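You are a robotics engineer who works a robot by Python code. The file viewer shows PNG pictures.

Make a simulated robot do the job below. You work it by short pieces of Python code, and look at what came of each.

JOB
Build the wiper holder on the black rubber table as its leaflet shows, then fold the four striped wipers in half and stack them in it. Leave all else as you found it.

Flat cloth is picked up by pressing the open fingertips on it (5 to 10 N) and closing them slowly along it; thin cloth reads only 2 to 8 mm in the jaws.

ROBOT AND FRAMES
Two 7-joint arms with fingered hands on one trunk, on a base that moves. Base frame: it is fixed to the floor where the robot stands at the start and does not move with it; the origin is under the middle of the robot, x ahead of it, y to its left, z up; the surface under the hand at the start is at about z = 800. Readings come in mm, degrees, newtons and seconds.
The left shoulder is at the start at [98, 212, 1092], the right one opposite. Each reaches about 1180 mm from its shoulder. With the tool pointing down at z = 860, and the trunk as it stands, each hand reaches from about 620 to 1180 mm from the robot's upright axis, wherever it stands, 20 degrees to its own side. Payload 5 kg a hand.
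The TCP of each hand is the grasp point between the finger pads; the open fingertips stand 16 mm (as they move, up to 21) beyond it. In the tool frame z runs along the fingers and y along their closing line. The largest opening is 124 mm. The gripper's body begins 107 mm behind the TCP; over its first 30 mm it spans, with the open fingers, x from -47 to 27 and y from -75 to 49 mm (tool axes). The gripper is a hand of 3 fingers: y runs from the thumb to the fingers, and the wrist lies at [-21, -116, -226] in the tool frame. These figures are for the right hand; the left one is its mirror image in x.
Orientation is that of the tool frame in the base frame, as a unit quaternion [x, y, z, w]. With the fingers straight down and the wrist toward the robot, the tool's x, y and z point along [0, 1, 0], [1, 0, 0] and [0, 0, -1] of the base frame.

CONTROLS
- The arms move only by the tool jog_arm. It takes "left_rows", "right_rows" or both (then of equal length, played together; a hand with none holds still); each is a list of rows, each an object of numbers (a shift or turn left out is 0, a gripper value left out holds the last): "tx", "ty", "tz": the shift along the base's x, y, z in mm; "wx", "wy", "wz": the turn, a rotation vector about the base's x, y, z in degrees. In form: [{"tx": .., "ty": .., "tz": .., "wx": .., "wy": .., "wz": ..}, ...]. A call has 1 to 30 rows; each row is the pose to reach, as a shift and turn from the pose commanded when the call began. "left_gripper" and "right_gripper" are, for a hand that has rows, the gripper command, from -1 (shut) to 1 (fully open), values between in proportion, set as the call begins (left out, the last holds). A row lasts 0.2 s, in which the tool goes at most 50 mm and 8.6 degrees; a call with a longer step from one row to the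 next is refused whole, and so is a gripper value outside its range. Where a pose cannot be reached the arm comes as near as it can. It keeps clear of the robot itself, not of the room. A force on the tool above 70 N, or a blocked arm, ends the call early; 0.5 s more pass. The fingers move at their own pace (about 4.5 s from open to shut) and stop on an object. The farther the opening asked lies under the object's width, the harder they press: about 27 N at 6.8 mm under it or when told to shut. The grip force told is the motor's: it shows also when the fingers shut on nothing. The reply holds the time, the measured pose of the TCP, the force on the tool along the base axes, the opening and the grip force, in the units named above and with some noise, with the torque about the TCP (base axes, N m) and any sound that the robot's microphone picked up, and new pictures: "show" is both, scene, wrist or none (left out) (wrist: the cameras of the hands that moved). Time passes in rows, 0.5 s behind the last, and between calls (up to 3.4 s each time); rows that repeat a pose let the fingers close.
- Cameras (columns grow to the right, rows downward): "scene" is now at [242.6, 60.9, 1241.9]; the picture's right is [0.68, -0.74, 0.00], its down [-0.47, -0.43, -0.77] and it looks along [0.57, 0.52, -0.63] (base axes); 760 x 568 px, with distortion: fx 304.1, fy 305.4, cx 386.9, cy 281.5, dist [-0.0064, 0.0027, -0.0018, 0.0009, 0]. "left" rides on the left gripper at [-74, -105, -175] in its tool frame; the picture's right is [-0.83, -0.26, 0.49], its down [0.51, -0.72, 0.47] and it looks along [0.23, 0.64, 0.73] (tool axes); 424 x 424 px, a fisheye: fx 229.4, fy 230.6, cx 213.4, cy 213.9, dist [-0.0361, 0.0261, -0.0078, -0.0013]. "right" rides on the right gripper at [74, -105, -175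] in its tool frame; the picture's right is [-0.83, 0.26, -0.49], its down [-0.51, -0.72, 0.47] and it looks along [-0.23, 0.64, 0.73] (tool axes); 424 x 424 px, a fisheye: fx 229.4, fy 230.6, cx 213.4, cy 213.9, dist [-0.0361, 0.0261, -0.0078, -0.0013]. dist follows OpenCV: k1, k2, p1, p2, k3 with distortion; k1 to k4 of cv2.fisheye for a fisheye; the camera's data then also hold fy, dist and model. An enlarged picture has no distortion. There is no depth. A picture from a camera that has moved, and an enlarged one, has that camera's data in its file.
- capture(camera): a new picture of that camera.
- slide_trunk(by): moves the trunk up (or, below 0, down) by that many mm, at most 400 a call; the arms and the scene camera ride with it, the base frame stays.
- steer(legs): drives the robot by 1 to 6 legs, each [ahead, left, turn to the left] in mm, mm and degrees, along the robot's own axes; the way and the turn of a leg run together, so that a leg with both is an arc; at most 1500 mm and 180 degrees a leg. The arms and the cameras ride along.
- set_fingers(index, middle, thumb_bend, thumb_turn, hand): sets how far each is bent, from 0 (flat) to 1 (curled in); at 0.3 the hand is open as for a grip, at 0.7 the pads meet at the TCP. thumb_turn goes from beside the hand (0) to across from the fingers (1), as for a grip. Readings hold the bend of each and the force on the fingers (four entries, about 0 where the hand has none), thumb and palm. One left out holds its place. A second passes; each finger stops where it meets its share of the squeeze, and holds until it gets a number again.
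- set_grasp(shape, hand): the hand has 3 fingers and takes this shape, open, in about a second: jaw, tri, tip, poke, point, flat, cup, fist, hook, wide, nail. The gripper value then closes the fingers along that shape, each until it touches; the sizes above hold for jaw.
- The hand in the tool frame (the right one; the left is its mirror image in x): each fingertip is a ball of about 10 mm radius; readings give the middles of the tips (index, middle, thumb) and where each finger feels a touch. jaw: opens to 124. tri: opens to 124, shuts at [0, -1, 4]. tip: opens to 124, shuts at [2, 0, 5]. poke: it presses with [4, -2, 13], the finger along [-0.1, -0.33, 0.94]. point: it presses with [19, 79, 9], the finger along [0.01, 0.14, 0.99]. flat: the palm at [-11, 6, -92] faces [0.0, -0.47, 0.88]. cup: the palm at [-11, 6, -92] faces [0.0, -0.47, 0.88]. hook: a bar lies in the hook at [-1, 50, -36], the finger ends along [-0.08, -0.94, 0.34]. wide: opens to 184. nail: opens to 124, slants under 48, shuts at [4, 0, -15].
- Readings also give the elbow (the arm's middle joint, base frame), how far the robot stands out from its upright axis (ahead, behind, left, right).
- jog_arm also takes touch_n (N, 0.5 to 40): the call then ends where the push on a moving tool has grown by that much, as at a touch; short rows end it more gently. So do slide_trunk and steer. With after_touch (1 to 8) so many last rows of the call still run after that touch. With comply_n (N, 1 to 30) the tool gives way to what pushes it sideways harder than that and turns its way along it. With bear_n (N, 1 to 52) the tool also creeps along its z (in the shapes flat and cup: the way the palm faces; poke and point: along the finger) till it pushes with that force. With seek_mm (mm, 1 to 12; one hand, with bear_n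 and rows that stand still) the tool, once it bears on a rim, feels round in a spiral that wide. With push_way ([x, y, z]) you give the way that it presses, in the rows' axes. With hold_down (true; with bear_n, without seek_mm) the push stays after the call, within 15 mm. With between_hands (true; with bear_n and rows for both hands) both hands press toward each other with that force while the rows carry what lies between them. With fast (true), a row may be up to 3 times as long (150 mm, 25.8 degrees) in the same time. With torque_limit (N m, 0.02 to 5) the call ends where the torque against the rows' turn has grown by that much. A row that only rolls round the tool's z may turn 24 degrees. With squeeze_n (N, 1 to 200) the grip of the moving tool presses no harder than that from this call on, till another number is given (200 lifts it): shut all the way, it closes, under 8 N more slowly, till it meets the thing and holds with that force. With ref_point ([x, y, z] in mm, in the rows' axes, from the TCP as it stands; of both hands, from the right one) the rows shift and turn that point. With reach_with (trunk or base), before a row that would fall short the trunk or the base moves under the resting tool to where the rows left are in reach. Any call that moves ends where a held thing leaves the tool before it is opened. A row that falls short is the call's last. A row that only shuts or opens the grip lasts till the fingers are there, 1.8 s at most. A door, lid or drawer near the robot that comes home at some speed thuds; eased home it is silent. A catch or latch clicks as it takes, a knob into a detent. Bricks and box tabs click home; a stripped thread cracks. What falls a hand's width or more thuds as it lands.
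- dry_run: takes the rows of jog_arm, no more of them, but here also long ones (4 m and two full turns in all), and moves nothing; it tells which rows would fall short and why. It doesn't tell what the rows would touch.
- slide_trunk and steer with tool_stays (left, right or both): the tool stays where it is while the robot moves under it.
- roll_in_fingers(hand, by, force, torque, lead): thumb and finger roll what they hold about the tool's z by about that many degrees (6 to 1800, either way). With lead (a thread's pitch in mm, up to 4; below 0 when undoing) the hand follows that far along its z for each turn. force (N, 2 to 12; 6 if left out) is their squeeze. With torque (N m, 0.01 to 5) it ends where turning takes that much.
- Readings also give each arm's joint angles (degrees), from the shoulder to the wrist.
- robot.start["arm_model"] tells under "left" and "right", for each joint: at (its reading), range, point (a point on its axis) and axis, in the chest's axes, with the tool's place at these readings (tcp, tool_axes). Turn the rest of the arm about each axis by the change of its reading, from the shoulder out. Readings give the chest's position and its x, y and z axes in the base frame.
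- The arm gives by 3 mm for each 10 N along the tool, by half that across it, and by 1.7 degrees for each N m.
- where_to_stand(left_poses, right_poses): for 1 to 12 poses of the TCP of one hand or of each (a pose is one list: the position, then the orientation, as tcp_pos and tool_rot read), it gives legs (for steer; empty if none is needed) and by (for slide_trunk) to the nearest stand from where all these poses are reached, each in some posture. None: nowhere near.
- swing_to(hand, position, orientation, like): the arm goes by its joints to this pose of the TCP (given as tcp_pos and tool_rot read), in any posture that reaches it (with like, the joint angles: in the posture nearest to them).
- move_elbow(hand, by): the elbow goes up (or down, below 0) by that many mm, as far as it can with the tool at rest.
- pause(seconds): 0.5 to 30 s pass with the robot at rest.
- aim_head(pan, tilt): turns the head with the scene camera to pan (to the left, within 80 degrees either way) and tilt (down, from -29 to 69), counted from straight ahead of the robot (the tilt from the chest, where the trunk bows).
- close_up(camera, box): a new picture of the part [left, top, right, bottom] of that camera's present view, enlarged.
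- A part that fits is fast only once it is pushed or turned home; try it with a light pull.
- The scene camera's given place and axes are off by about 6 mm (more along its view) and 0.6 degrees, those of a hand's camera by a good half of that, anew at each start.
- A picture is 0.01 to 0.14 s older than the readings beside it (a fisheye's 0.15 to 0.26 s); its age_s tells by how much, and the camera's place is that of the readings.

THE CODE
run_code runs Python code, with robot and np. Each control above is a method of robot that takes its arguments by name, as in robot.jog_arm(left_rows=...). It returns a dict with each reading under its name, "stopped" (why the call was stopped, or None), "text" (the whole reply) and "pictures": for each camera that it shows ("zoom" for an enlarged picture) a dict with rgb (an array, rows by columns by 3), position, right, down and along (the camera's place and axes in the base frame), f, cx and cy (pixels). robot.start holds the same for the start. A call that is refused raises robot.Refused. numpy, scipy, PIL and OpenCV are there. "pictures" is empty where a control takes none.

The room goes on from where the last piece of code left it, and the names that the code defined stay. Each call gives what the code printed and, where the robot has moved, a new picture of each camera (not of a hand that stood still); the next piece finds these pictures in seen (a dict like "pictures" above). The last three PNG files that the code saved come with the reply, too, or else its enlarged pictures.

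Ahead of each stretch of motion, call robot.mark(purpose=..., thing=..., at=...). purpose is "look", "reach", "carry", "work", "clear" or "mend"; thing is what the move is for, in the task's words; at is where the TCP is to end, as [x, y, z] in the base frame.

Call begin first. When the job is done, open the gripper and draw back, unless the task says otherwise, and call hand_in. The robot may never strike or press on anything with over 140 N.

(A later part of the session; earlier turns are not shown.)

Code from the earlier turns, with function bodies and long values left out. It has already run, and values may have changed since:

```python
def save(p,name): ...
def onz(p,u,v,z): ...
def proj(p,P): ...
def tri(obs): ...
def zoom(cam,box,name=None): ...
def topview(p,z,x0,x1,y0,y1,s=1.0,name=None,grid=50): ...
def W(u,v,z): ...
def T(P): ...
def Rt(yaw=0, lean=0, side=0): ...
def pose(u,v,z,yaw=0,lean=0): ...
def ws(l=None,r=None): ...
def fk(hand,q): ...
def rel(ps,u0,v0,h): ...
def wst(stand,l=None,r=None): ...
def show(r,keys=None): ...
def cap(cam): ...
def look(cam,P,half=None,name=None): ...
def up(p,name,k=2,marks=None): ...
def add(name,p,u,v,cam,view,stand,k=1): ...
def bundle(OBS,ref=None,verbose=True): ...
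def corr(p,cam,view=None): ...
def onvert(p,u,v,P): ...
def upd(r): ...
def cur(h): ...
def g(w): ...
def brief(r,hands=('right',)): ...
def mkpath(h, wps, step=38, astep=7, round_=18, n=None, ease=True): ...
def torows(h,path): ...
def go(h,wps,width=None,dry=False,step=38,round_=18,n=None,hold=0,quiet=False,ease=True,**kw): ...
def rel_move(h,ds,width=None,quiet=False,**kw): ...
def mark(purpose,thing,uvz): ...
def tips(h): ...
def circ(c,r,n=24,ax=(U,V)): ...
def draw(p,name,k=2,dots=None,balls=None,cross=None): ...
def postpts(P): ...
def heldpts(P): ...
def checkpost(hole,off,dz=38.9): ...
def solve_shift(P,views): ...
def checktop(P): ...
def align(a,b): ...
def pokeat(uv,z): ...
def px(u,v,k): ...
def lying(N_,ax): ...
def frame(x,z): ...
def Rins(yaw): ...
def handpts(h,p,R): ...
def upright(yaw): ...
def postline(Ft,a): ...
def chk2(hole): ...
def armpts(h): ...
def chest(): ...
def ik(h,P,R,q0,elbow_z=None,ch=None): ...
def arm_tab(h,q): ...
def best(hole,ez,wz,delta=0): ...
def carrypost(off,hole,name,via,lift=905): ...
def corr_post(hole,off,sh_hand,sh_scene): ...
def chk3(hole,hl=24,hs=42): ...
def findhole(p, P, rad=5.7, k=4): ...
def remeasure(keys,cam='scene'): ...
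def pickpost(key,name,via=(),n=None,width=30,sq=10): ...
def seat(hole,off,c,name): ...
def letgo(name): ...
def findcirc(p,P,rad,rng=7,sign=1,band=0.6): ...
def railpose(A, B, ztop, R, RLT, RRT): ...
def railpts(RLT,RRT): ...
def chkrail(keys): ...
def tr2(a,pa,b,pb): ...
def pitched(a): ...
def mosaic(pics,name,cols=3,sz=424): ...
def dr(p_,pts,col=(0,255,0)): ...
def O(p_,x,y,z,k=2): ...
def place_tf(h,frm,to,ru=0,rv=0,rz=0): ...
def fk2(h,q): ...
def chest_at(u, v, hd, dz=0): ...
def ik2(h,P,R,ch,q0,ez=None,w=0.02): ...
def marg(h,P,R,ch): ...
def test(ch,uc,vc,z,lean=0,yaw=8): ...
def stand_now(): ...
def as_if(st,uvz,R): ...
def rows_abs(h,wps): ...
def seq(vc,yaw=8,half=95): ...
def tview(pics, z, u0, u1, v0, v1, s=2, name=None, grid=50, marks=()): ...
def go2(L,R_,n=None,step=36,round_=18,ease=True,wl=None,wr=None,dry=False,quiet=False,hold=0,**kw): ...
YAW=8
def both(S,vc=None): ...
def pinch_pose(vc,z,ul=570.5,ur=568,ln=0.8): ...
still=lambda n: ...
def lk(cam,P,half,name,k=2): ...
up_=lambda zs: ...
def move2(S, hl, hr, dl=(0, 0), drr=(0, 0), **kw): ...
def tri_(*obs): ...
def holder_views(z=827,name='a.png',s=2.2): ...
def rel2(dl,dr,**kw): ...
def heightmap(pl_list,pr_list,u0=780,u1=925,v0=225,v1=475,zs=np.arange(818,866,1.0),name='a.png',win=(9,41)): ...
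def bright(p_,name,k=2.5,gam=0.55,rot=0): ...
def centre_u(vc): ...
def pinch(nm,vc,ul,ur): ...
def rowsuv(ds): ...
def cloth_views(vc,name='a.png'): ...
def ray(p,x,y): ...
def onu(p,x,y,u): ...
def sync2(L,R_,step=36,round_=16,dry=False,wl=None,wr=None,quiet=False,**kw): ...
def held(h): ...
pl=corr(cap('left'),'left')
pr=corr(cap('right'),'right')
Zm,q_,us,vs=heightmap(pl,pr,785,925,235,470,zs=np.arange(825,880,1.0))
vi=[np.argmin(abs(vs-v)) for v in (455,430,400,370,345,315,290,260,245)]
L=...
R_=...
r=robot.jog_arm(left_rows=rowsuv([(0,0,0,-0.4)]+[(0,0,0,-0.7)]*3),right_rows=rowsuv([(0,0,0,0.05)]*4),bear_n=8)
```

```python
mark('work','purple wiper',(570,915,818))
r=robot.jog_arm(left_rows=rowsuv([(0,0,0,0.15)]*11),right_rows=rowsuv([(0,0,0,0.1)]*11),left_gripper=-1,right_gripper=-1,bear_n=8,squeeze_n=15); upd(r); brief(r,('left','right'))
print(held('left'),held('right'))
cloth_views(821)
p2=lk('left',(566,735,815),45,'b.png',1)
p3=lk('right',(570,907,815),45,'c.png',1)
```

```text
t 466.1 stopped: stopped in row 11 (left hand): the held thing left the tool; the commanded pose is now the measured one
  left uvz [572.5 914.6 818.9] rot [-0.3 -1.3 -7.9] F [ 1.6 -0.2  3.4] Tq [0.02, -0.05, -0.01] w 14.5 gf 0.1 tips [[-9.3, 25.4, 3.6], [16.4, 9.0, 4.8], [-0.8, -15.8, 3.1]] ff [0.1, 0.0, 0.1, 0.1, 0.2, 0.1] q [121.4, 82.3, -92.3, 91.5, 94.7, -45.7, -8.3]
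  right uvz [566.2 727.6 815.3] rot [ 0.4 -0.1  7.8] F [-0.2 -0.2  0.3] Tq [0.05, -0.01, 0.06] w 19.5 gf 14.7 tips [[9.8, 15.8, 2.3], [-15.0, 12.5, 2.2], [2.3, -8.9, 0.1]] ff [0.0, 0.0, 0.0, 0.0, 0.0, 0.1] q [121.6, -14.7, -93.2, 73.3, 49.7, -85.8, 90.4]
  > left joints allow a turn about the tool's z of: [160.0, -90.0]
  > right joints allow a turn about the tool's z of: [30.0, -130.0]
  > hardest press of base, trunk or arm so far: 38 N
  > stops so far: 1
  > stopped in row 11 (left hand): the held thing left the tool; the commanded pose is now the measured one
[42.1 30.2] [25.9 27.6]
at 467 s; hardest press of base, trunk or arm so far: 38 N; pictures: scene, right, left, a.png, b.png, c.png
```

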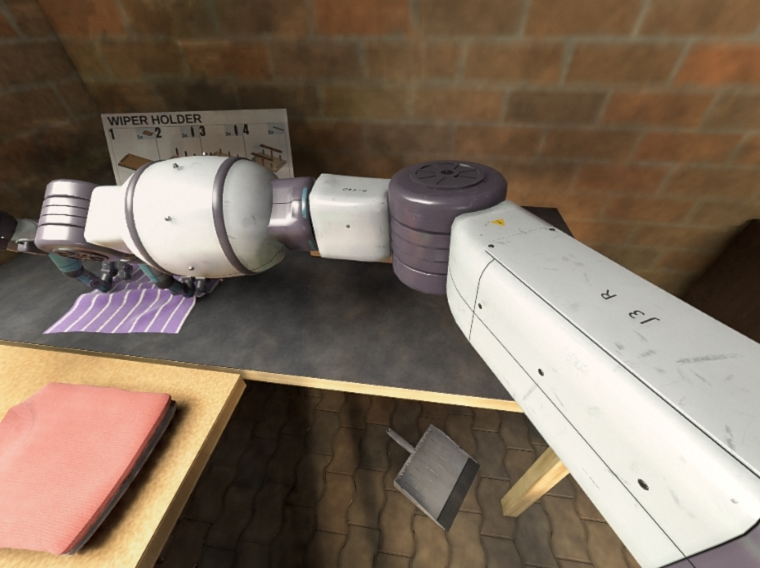

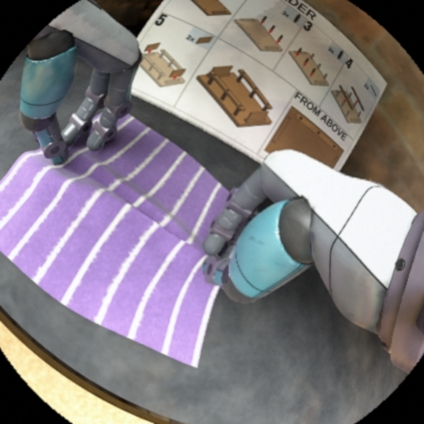

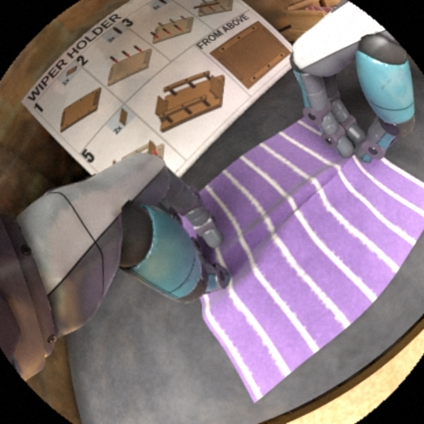

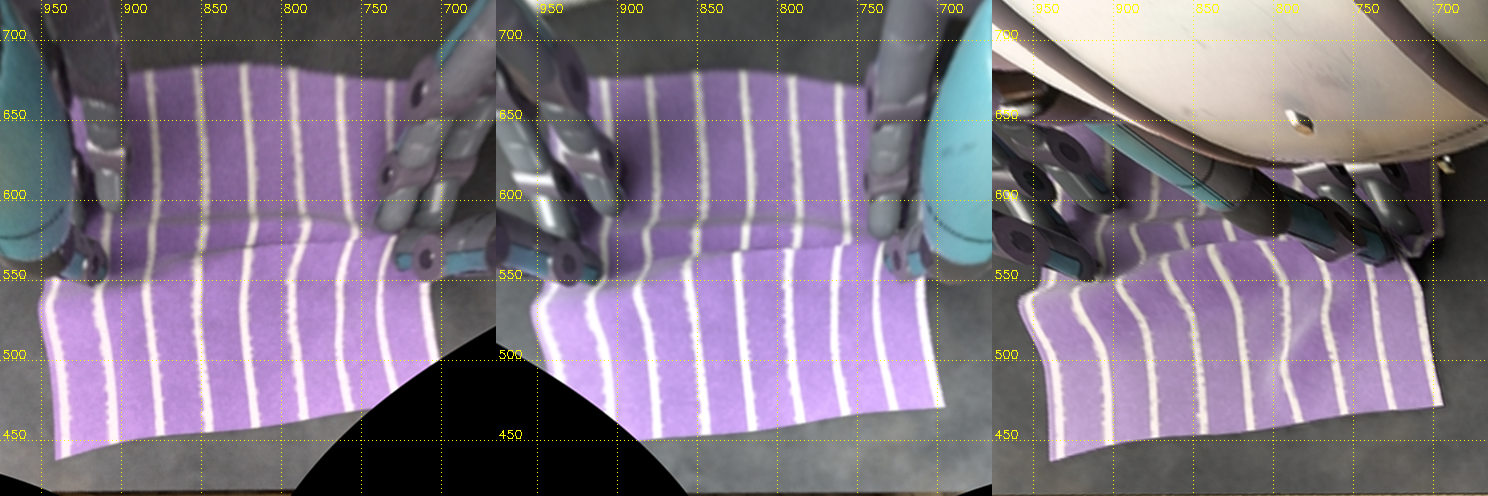

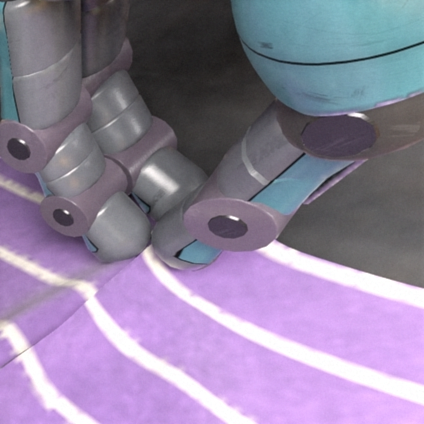

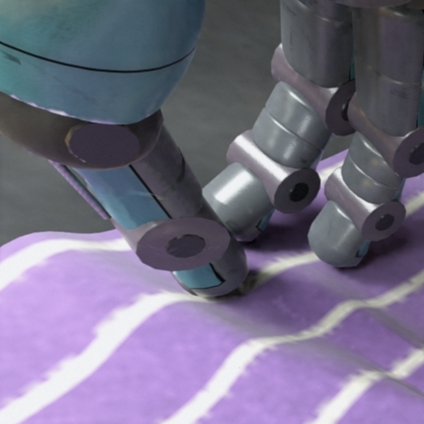

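```python
o=robot.capture(camera='right'); print([k for k in o.keys()][:12]); print(o['text'][:1500])
pl=corr(cap('left'),'left'); pr=corr(cap('right'),'right')
Zm,q_,us,vs=heightmap(pl,pr,450,690,740,905,zs=np.arange(798,840,1.0),win=(7,35))
vi=[np.argmin(abs(vs-v)) for v in (895,880,850,820,790,760,748)]
print('   v',vs[vi].round())
for u in range(630,490,-6):
    i=np.argmin(abs(us-u)); print(u,Zm[i,vi],q_[i,vi].round(1))
p2=lk('left',(566,735,815),30,'a.png',2)
p3=lk('right',(560,907,815),50,'b.png',2)
p3=lk('scene',(560,907,815),45,'c.png',1)
```

```text
['stopped', 'text', 'taken', 'pictures']
taken
   v [895. 880. 850. 820. 790. 760. 748.]
630 [808. 798. 798. 798. 800. 801. 816.] [0.8 1.  1.  1.  1.  1.  0.8]
624 [802. 798. 798. 799. 799. 801. 819.] [0.8 1.  1.  1.  1.  1.  0.9]
618 [805. 798. 798. 799. 800. 801. 821.] [0.9 1.  1.  1.  1.  1.  0.9]
612 [810. 798. 799. 799. 800. 802. 821.] [0.9 1.  1.  1.  1.  1.  0.9]
606 [798. 798. 798. 799. 800. 801. 824.] [0.9 1.  1.  1.  1.  1.  0.9]
600 [801. 798. 798. 799. 801. 801. 806.] [1.  1.  1.  1.  1.  1.  0.8]
594 [801. 798. 799. 801. 802. 802. 805.] [1.  1.  1.  1.  1.  1.  0.9]
588 [808. 800. 803. 805. 805. 804. 805.] [0.8 0.9 0.9 0.9 0.9 1.  1. ]
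582 [802. 804. 807. 808. 809. 807. 808.] [0.8 1.  1.  1.  1.  0.9 1. ]
576 [804. 805. 808. 807. 808. 808. 811.] [0.9 1.  1.  1.  1.  1.  1. ]
570 [803. 803. 804. 805. 807. 807. 807.] [1.  1.  1.  1.  0.9 0.8 0.8]
564 [800. 800. 805. 809. 810. 809. 806.] [1.  1.  0.8 0.8 0.9 1.  0.8]
558 [801. 801. 810. 812. 804. 806. 804.] [1.  0.9 0.9 1.  1.  1.  1. ]
552 [804. 805. 812. 810. 801. 804. 803.] [0.9 0.9 1.  1.  1.  1.  1. ]
546 [807. 809. 812. 806. 802. 803. 802.] [0.9 1.  1.  1.  1.  1.  1. ]
540 [810. 810. 808. 803. 801. 804. 802.] [1. 1. 1. 1. 1. 1. 1.]
534 [809. 808. 804. 801. 801. 805. 802.] [1. 1. 1. 1. 1. 1. 1.]
528 [804. 804. 801. 801. 802. 805. 802.] [1. 1. 1. 1. 1. 1. 1.]
522 [801. 801. 800. 800. 801. 804. 802.] [1. 1. 1. 1. 1. 1. 1.]
516 [800. 800. 800. 801. 802. 804. 802.] [1. 1. 1. 1. 1. 1. 1.]
510 [800. 800. 800. 801. 804. 803. 801.] [1. 1. 1. 1. 1. 1. 1.]
504 [800. 800. 800. 801. 804. 802. 801.] [1. 1. 1. 1. 1. 1. 1.]
498 [800. 800. 800. 801. 806. 802. 803.] [1. 1. 1. 1. 1. 1. 1.]
492 [800. 800. 800. 800. 806. 803. 804.] [1. 1. 1. 1. 1. 1. 1.]
at 467 s; hardest press of base, trunk or arm so far: 38 N; pictures: a.png, b.png, c.png
```

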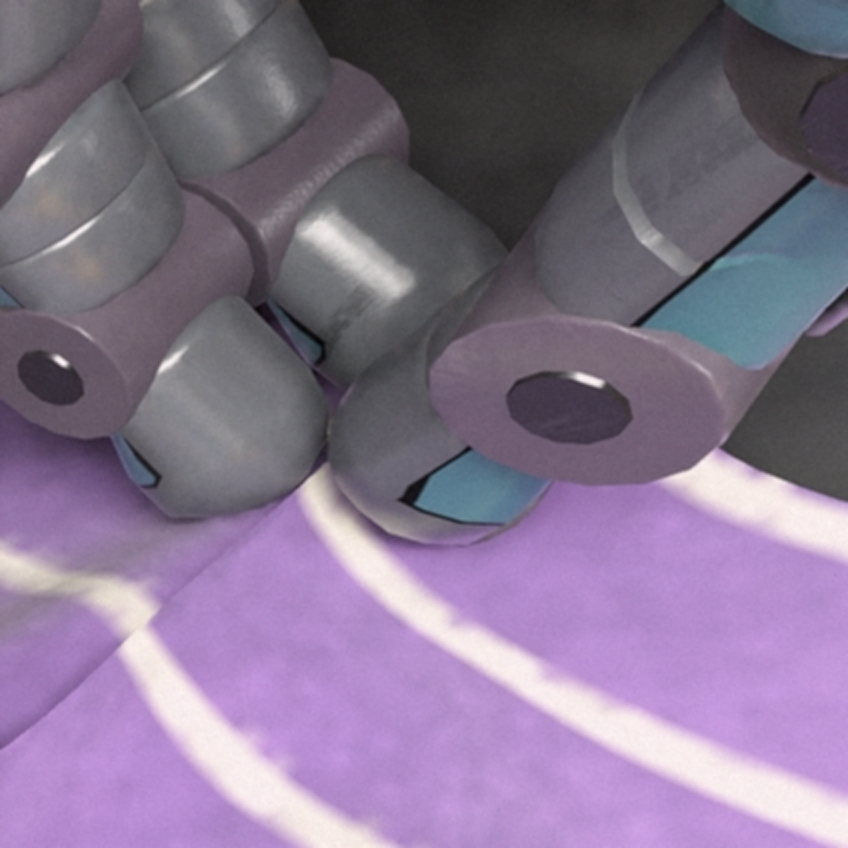

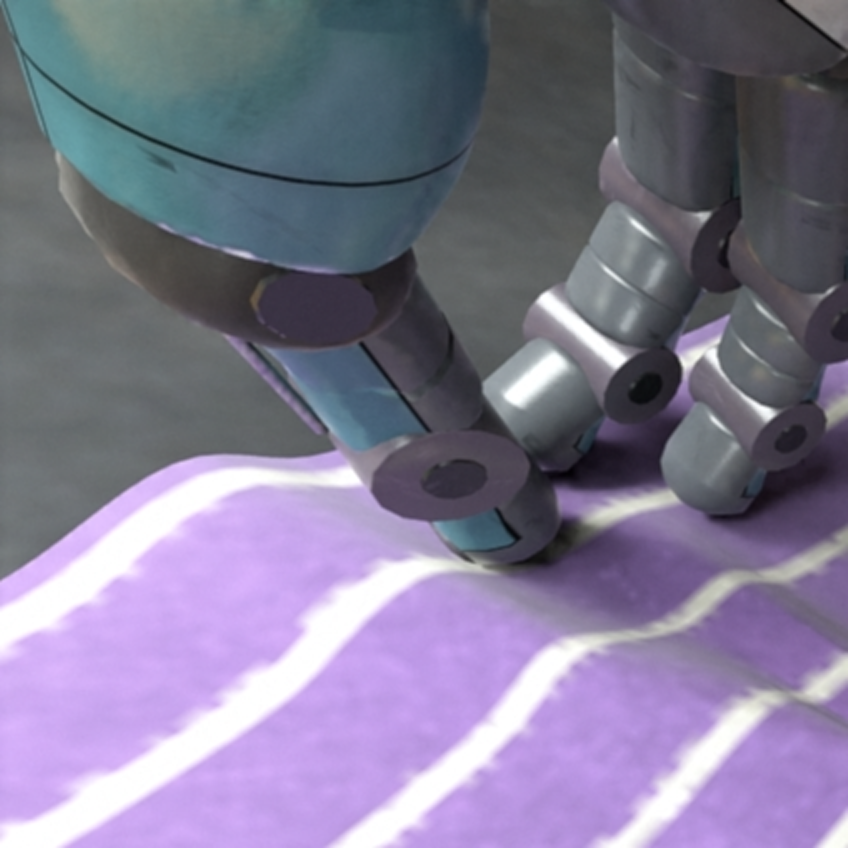

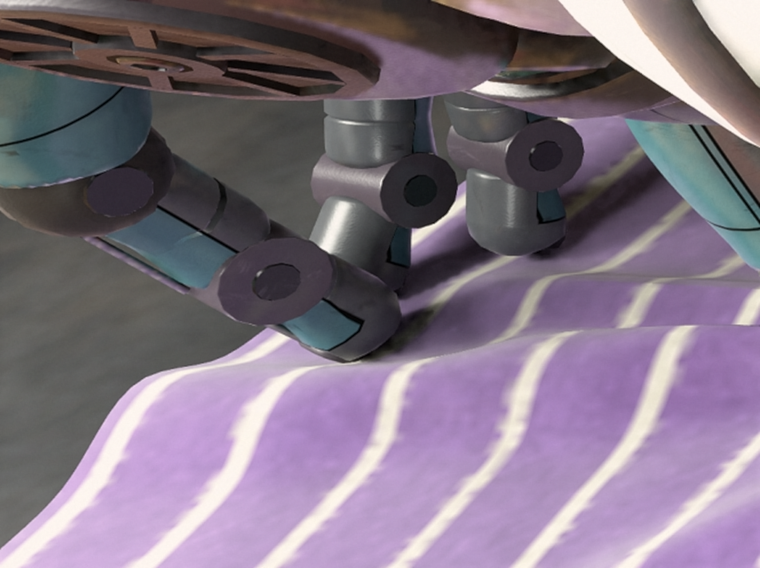

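```python
mark('mend','purple wiper',(583,915,818))
r=robot.jog_arm(right_rows=rowsuv([(0,0,2,0),(0,0,5,0),(0,0,10,0),(0,0,16,0)])); upd(r); brief(r,('left','right'))
print(held('left'),held('right'))
cloth_views(821)
p2=lk('left',(566,735,825),40,'b.png',1)
p3=lk('right',(560,907,815),50,'c.png',1)
```

```text
t 468.0 stopped: None
  left uvz [572.9 914.5 817.6] rot [-0.2 -1.  -8. ] F [0.9 0.3 2.2] Tq [0.0, -0.06, -0.03] w 0.0 gf 15.2 tips [[-7.8, 17.9, 3.8], [15.2, -1.8, 4.6], [-1.6, 3.1, 1.4]] ff [0.0, 0.0, 0.0, 0.0, 0.1, 0.0] q [121.4, 82.2, -92.4, 91.5, 94.6, -45.8, -8.3]
  right uvz [567.  727.9 830.7] rot [ 0.4 -0.1  7.7] F [ 0.2 -0.3 -0.1] Tq [0.06, 0.05, 0.07] w 5.0 gf 14.8 tips [[7.4, 10.5, 3.4], [-15.1, 5.5, 4.5], [1.2, -3.2, 0.0]] ff [0.0, 0.0, 0.0, 0.0, 0.0, 0.1] q [122.3, -14.7, -92.0, 73.4, 50.3, -86.7, 89.7]
  > right joints allow a turn about the tool's z of: [30.0, -130.0]
  > hardest press of base, trunk or arm so far: 38 N
  > stops so far: 1
[16.2 17.8] [15.4 19. ]
at 468 s; hardest press of base, trunk or arm so far: 38 N; pictures: scene, right, left, a.png, b.png, c.png
```

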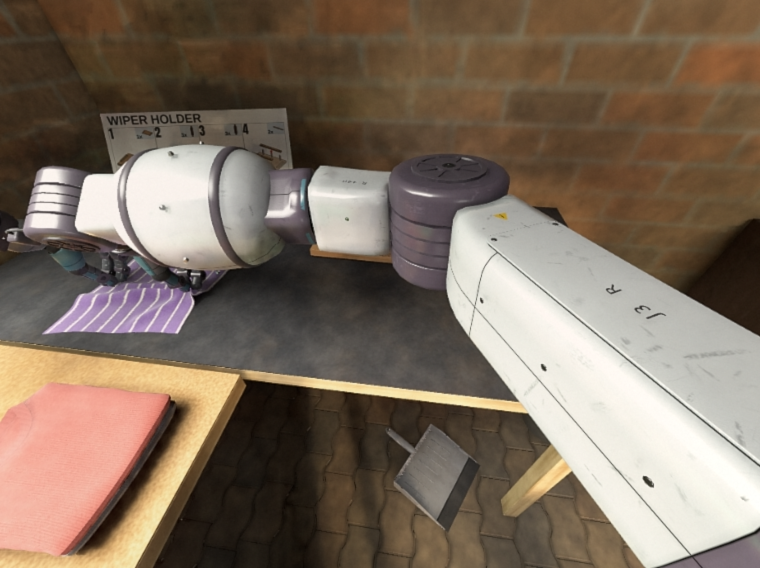

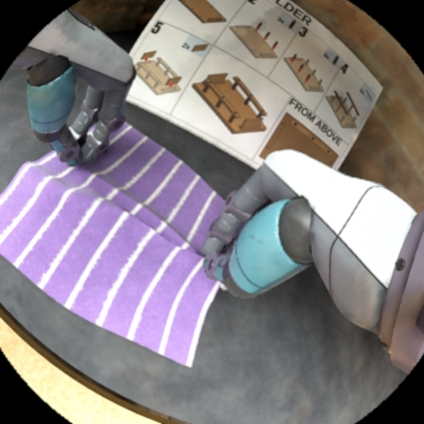

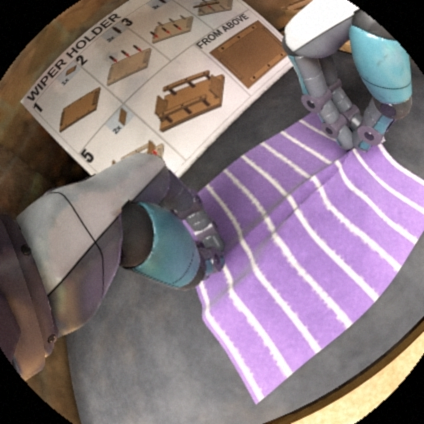

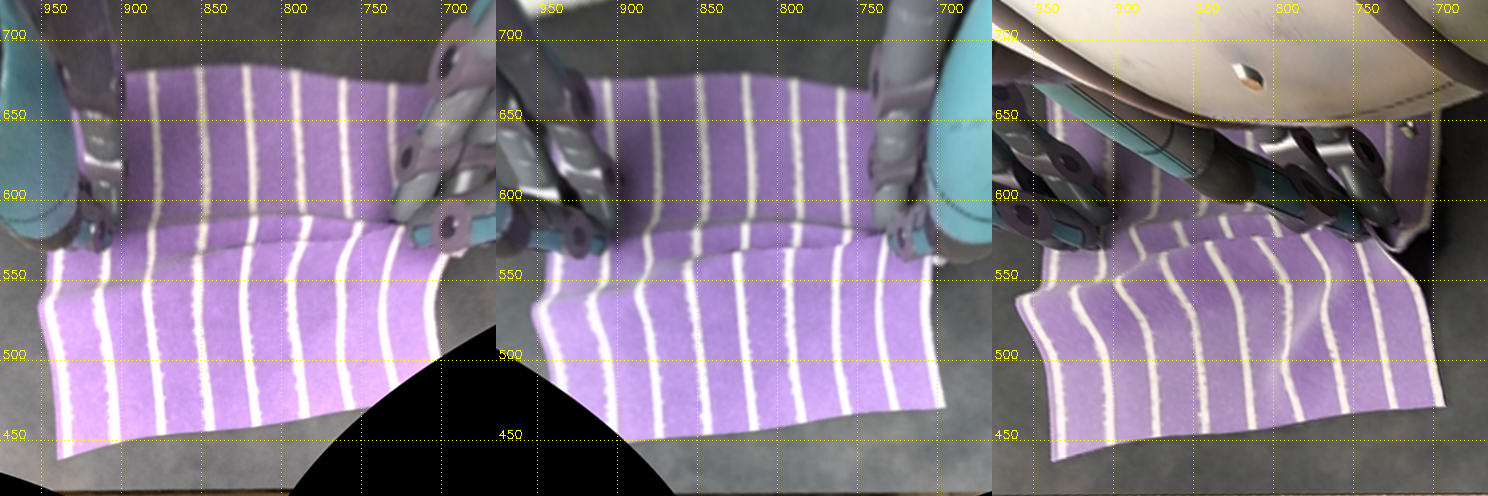

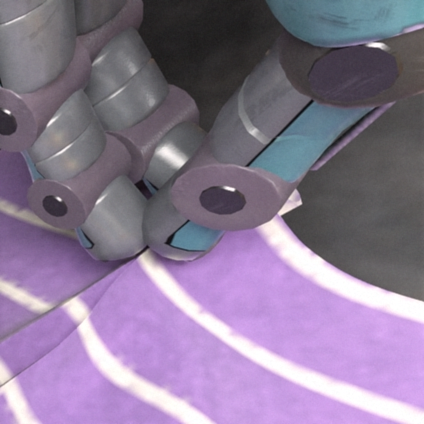

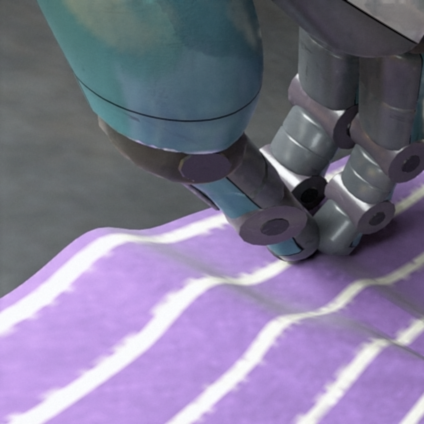

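```python
r=robot.jog_arm(left_rows=rowsuv([(0,0,8,0),(0,0,15,0)])); upd(r)
r=robot.jog_arm(left_rows=rowsuv([(-1,0,2,0),(-3,0,3,0),(-5,0,3,0),(-7,0,3,0),(-9,0,3,0),(-10.5,0,3,0),(-11.5,0,2,0),(-11.5,0,0,0),(-11.5,0,-3,0),(-11.5,0,-7,0),(-11.5,0,-10,0)]),left_gripper=g(60)); upd(r); brief(r,('left',))
r=robot.jog_arm(left_rows=still(5),bear_n=7); upd(r); brief(r,('left',))
print(held('left'),held('right'))
cloth_views(821)
p3=lk('right',(560,907,815),50,'c.png',1)
```

```text
t 471.8 stopped: None
  left uvz [560.9 914.2 822. ] rot [-0.3 -1.1 -7.9] F [-0.3 -0.   0.2] Tq [0.01, -0.05, 0.02] w 59.4 gf 0.0 tips [[-9.0, 38.5, 5.4], [17.0, 40.2, 5.2], [-0.4, -41.7, 2.9]] ff [0.0, 0.1, 0.0, 0.1, 0.0, 0.0] q [120.7, 83.7, -91.2, 93.1, 94.3, -46.3, -8.0]
  > left joints allow a turn about the tool's z of: [160.0, -60.0]
  > hardest press of base, trunk or arm so far: 38 N
  > stops so far: 1
t 473.3 stopped: None
  left uvz [561.  914.2 818.7] rot [-0.1 -0.7 -7.9] F [-0.4 -0.   7.7] Tq [-0.04, 0.28, 0.01] w 59.7 gf 0.0 tips [[-9.2, 38.3, 4.3], [14.2, 39.5, 5.2], [-0.2, -41.2, 4.2]] ff [0.0, 0.1, 0.0, 0.0, 0.8, 0.1] q [120.3, 83.5, -91.1, 92.9, 94.1, -46.3, -7.9]
  > left joints allow a turn about the tool's z of: [160.0, -60.0]
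  > hardest press of base, trunk or arm so far: 38 N
  > stops so far: 1
[80. 82.] [16.3 19.3]
at 473 s; hardest press of base, trunk or arm so far: 38 N; pictures: scene, left, a.png, c.png
```

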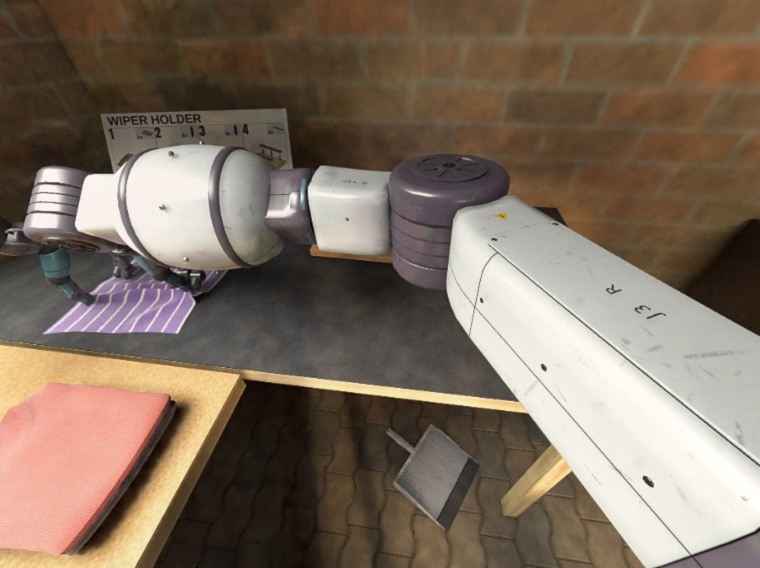

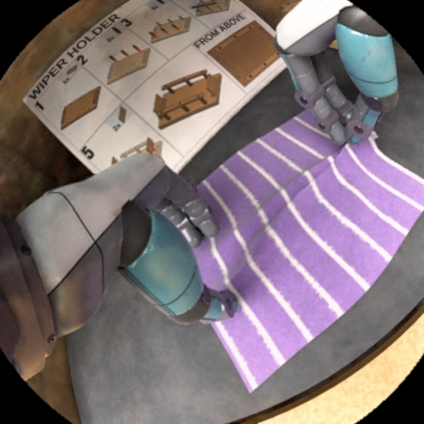

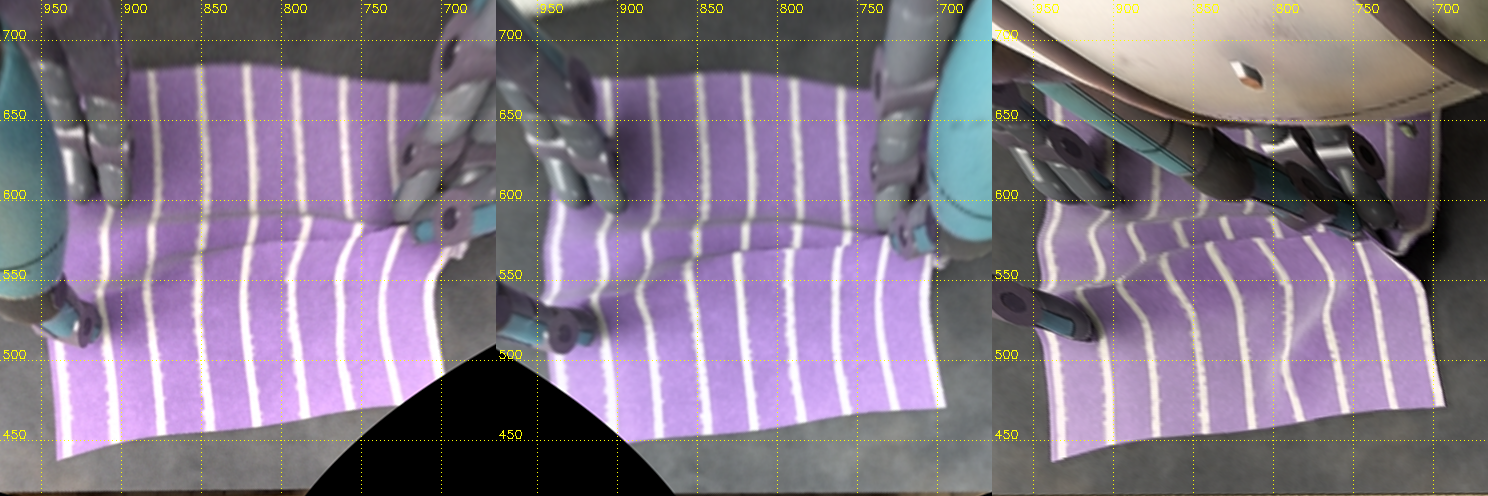

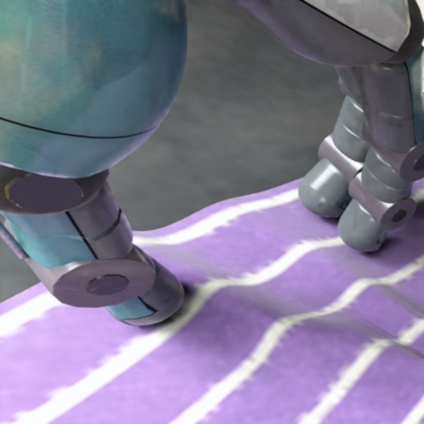

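```python
r=robot.jog_arm(left_rows=rowsuv([(0,0,0,0.35)]*4),left_gripper=g(70),bear_n=7); upd(r); brief(r,('left',))
r=robot.jog_arm(right_rows=rowsuv([(0,0.5,4,0),(-1,1,10,0),(-2,2,17,0),(-3,3,23,0),(-3,3,26,0)])); upd(r); brief(r,('left','right'))
print(held('left'),held('right'))
cloth_views(821)
p2=lk('left',(566,735,845),40,'b.png',1)
p3=lk('right',(560,907,815),50,'c.png',1)
```

```text
t 474.6 stopped: None
  left uvz [560.  914.  818.2] rot [-0.2 -0.8 -7.7] F [-1.2  0.   6.2] Tq [-0.07, 0.13, 0.02] w 71.3 gf 0.0 tips [[-8.5, 45.2, 4.5], [16.3, 45.2, 5.9], [-0.4, -47.2, 4.8]] ff [0.0, 0.1, 0.1, 0.0, 3.4, 0.0] q [120.3, 83.5, -91.1, 93.0, 94.1, -46.2, -7.9]
  > left joints allow a turn about the tool's z of: [160.0, -60.0]
  > hardest press of base, trunk or arm so far: 38 N
  > stops so far: 1
t 476.9 stopped: stopped in row 5 (right hand): the held thing left the tool; the commanded pose is now the measured one
  left uvz [561.1 914.2 818.6] rot [-0.1 -0.7 -7.9] F [-0.6  0.3  0.7] Tq [0.0, -0.1, 0.03] w 71.0 gf 0.1 tips [[-8.6, 43.7, 5.3], [15.2, 45.0, 5.1], [-1.4, -46.4, 3.3]] ff [0.0, 0.1, 0.0, 0.0, 0.0, 0.0] q [120.2, 83.4, -91.1, 92.9, 94.0, -46.3, -7.8]
  right uvz [564.3 731.  856.5] rot [ 0.4 -0.1  7.7] F [ 0.2 -0.4  0.1] Tq [0.04, 0.05, 0.07] w 0.0 gf 14.1 tips [[7.8, 8.3, 5.1], [-15.8, 5.6, 4.7], [0.2, -8.0, 4.7]] ff [0.0, 0.0, 0.0, 0.0, 0.0, 0.0] q [124.0, -15.0, -90.7, 73.3, 51.7, -87.9, 89.1]
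  > right joints allow a turn about the tool's z of: [30.0, -130.0]
  > hardest press of base, trunk or arm so far: 38 N
  > stops so far: 1
  > stopped in row 5 (right hand): the held thing left the tool; the commanded pose is now the measured one
[90.4 92.9] [18. 21.]
at 477 s; hardest press of base, trunk or arm so far: 38 N; pictures: scene, right, left, a.png, b.png, c.png
```

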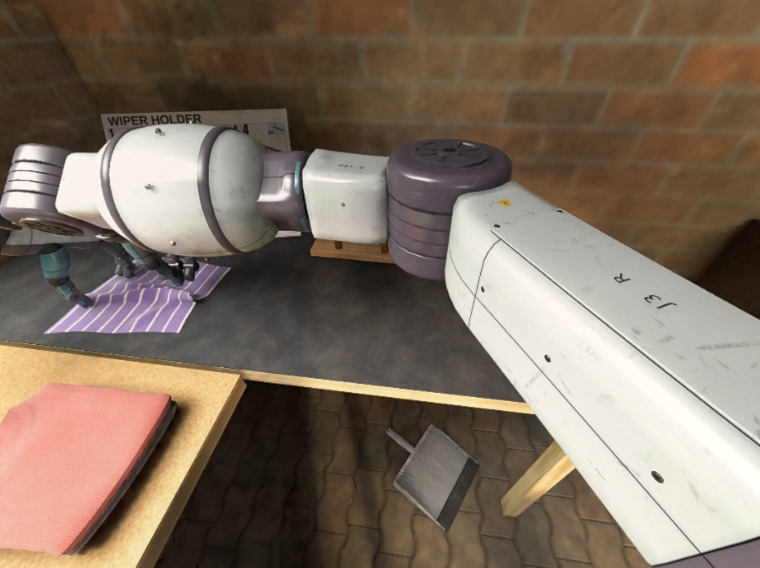

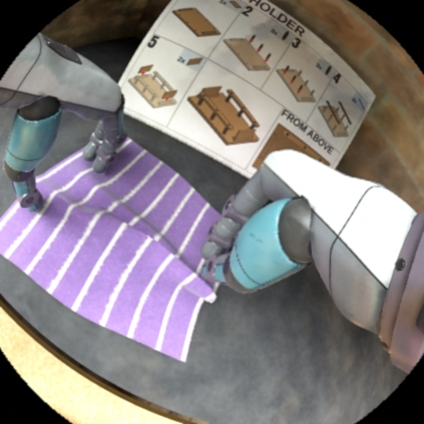

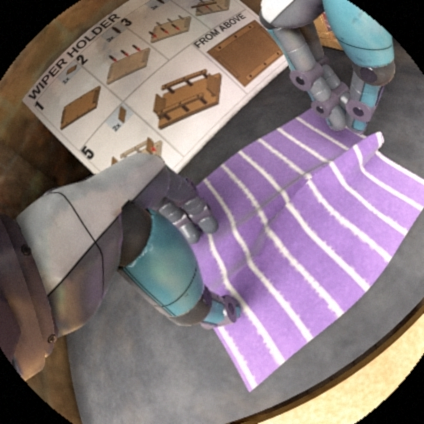

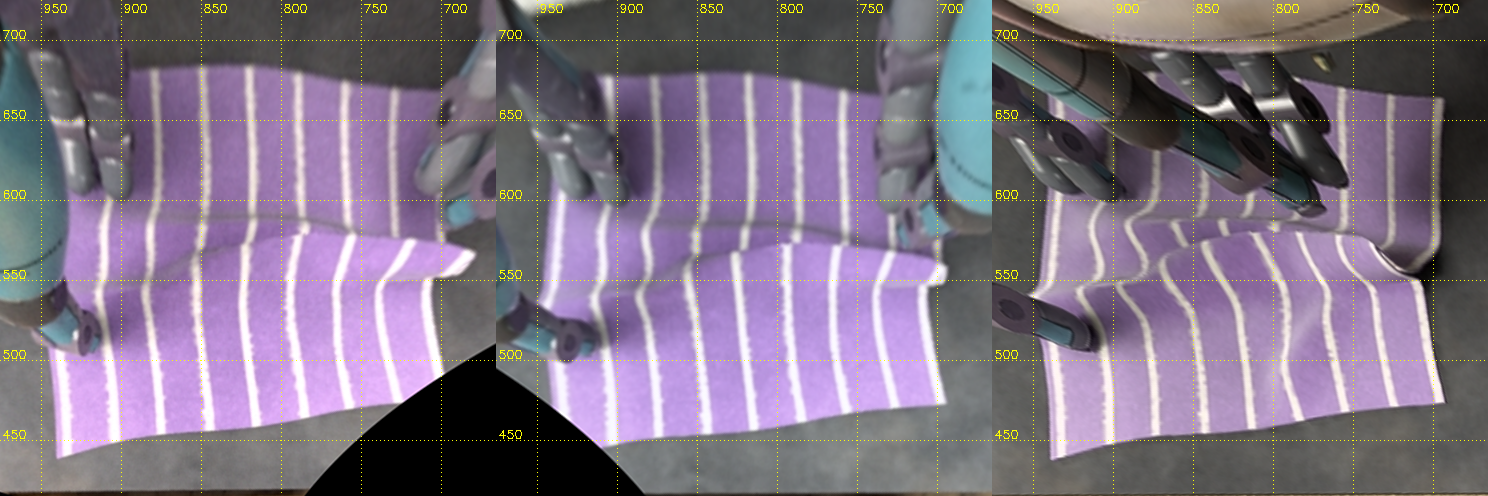

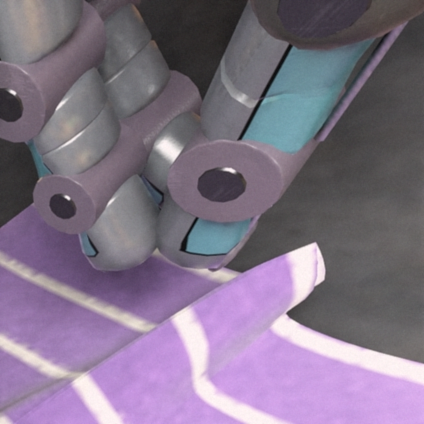

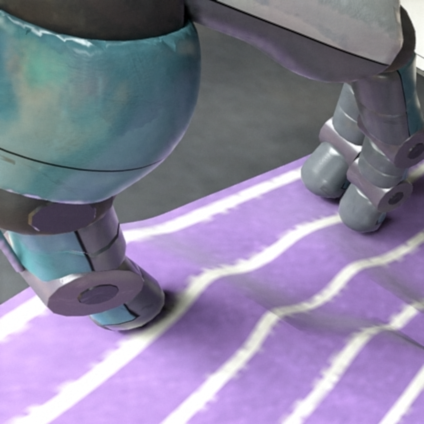

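```python
mark('mend','purple wiper',(650,912,818))
L=[((562,914,838),Rt(-YAW,0.6)),((595,913,844),Rt(-YAW,0.5)),((629,912,838),Rt(-YAW,0.4)),((630,912,823),Rt(-YAW,0.4))]
R_=[((575,730,856),Rt(YAW,0)),((608,728,852),Rt(YAW,-0.3)),((639,726,840),Rt(YAW,-0.6)),((640,726,822),Rt(YAW,-0.6))]
r=sync2(L,R_,step=13,round_=6,wl=14,wr=14,quiet=True)
r=robot.jog_arm(left_rows=still(4),right_rows=still(4),bear_n=7); upd(r); brief(r,('left','right'))
o=robot.dry_run(left_rows=rowsuv([(20,0,0,0)]),right_rows=rowsuv([(56,0,0,0)])); print(o['text'][:200])
cloth_views(821)
p3=lk('right',(680,920,860),70,'c.png',1)
```

```text
elbows [  77.  924. 1087.] [ 459.  253. 1069.]
t 481.0 stopped: None
  left uvz [630.6 912.5 818.4] rot [ 0.2 -0.7 -7.8] F [0.1 1.6 6.6] Tq [-0.02, -0.1, 0.03] w 13.9 gf 0.0 tips [[-8.2, 16.5, 5.0], [15.0, 17.1, 4.5], [0.4, -17.9, 4.4]] ff [0.0, 0.1, 0.0, 0.0, 2.3, 0.1] q [120.2, 75.0, -90.4, 83.5, 94.6, -47.0, -9.0]
  right uvz [639.6 725.9 816.7] rot [-0.1  0.3  8.2] F [ 1.3 -0.1  5.9] Tq [-0.01, 0.06, 0.07] w 13.9 gf 0.0 tips [[8.3, 15.6, 5.2], [-15.4, 17.3, 4.9], [0.1, -17.7, 4.7]] ff [0.1, 0.0, 0.0, 0.0, 0.0, 0.0] q [121.1, -15.5, -91.9, 62.2, 50.5, -80.2, 81.0]
  > left joints allow a turn about the tool's z of: [140.0, -60.0]
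  > right joints allow a turn about the tool's z of: [20.0, -110.0]
  > hardest press of base, trunk or arm so far: 38 N
  > stops so far: 1
every row is in reach
left fingertips at the last pose, as now bent (base frame): [[490.0, 1008.0, 810.0], [490.0, 1031.0, 810.0], [456.0, 1015.0, 810.0]]
right fingertips at the last pose, as now ben
at 481 s; hardest press of base, trunk or arm so far: 38 N; pictures: scene, right, left, a.png, c.png
```

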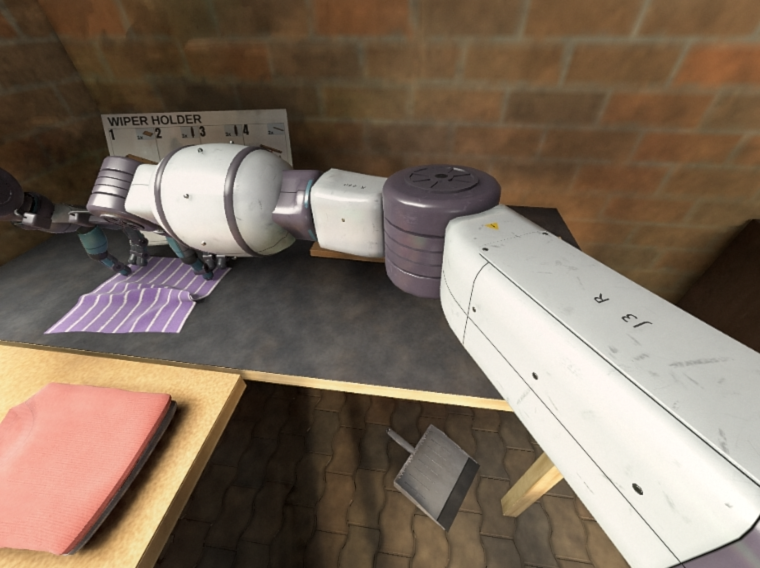

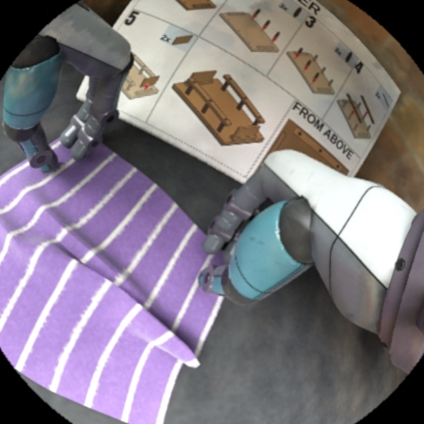

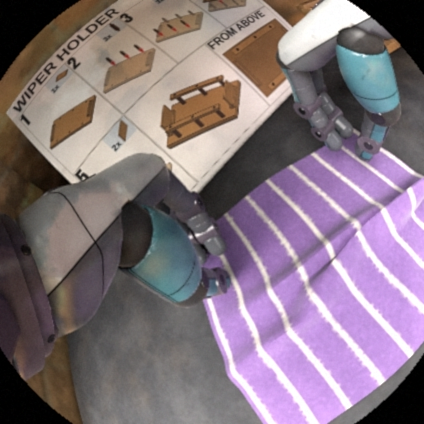

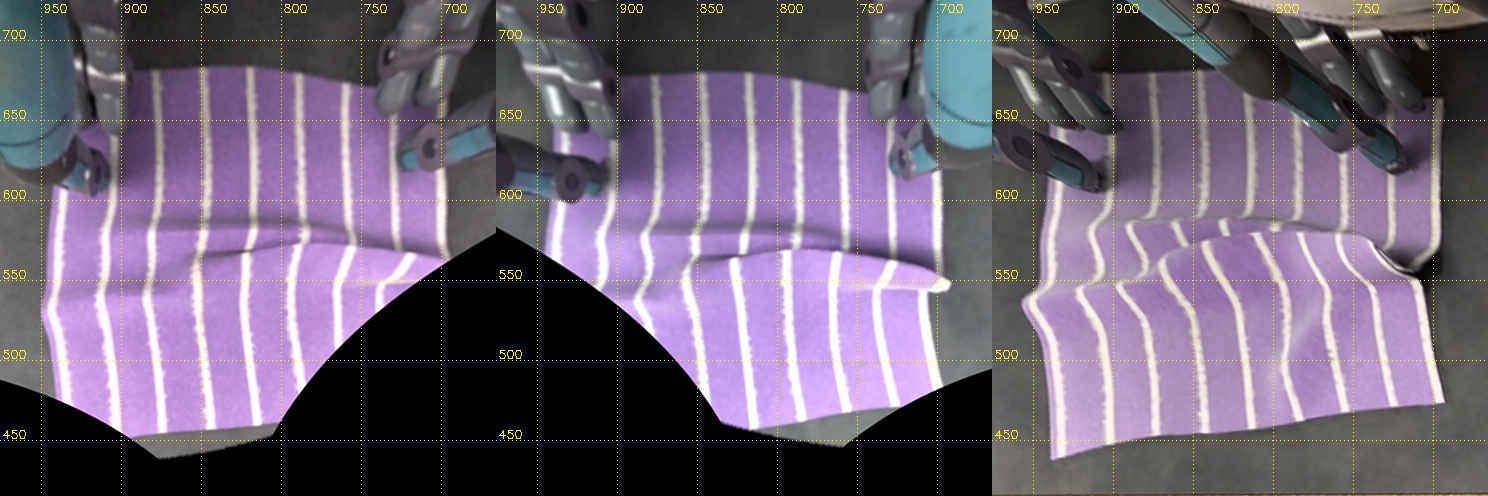

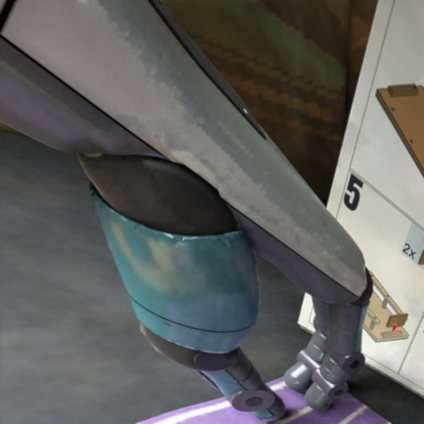

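```python
fr=[0.04,0.12,0.24,0.38,0.52,0.66,0.8,0.92,1.0,1.0]
r=robot.jog_arm(left_rows=rowsuv([(20*f,0,0,0.6) for f in fr]),right_rows=rowsuv([(55*f,1*f,0,0.2) for f in fr]),bear_n=7); upd(r); brief(r,('left','right'))
cloth_views(821)
```

```text
t 483.5 stopped: None
  left uvz [648.3 911.6 818.3] rot [-0.1 -0.1 -7.8] F [-4.5  0.2  7.2] Tq [-0.05, -0.09, -0.03] w 12.9 gf 0.1 tips [[-9.5, 15.3, 5.3], [15.9, 16.9, 4.8], [0.0, -16.8, 4.0]] ff [0.0, 0.0, 0.1, 0.1, 0.0, 0.0] q [119.8, 72.3, -89.7, 80.2, 95.3, -48.1, -9.8]
  right uvz [691.3 727.3 816.3] rot [0.  0.9 8.5] F [-4.4 -0.6  7.7] Tq [0.03, 0.15, 0.07] w 12.5 gf 0.1 tips [[7.7, 15.1, 5.3], [-14.8, 16.8, 5.0], [-0.4, -19.6, 3.6]] ff [0.1, 0.1, 0.0, 0.0, 2.1, 0.0] q [120.3, -17.7, -90.1, 51.5, 50.9, -75.7, 73.3]
  > left joints allow a turn about the tool's z of: [100.0, -60.0]
  > right joints allow a turn about the tool's z of: [10.0, -90.0]
  > hardest press of base, trunk or arm so far: 38 N
  > stops so far: 1
at 484 s; hardest press of base, trunk or arm so far: 38 N; pictures: scene, right, left, a.png
```

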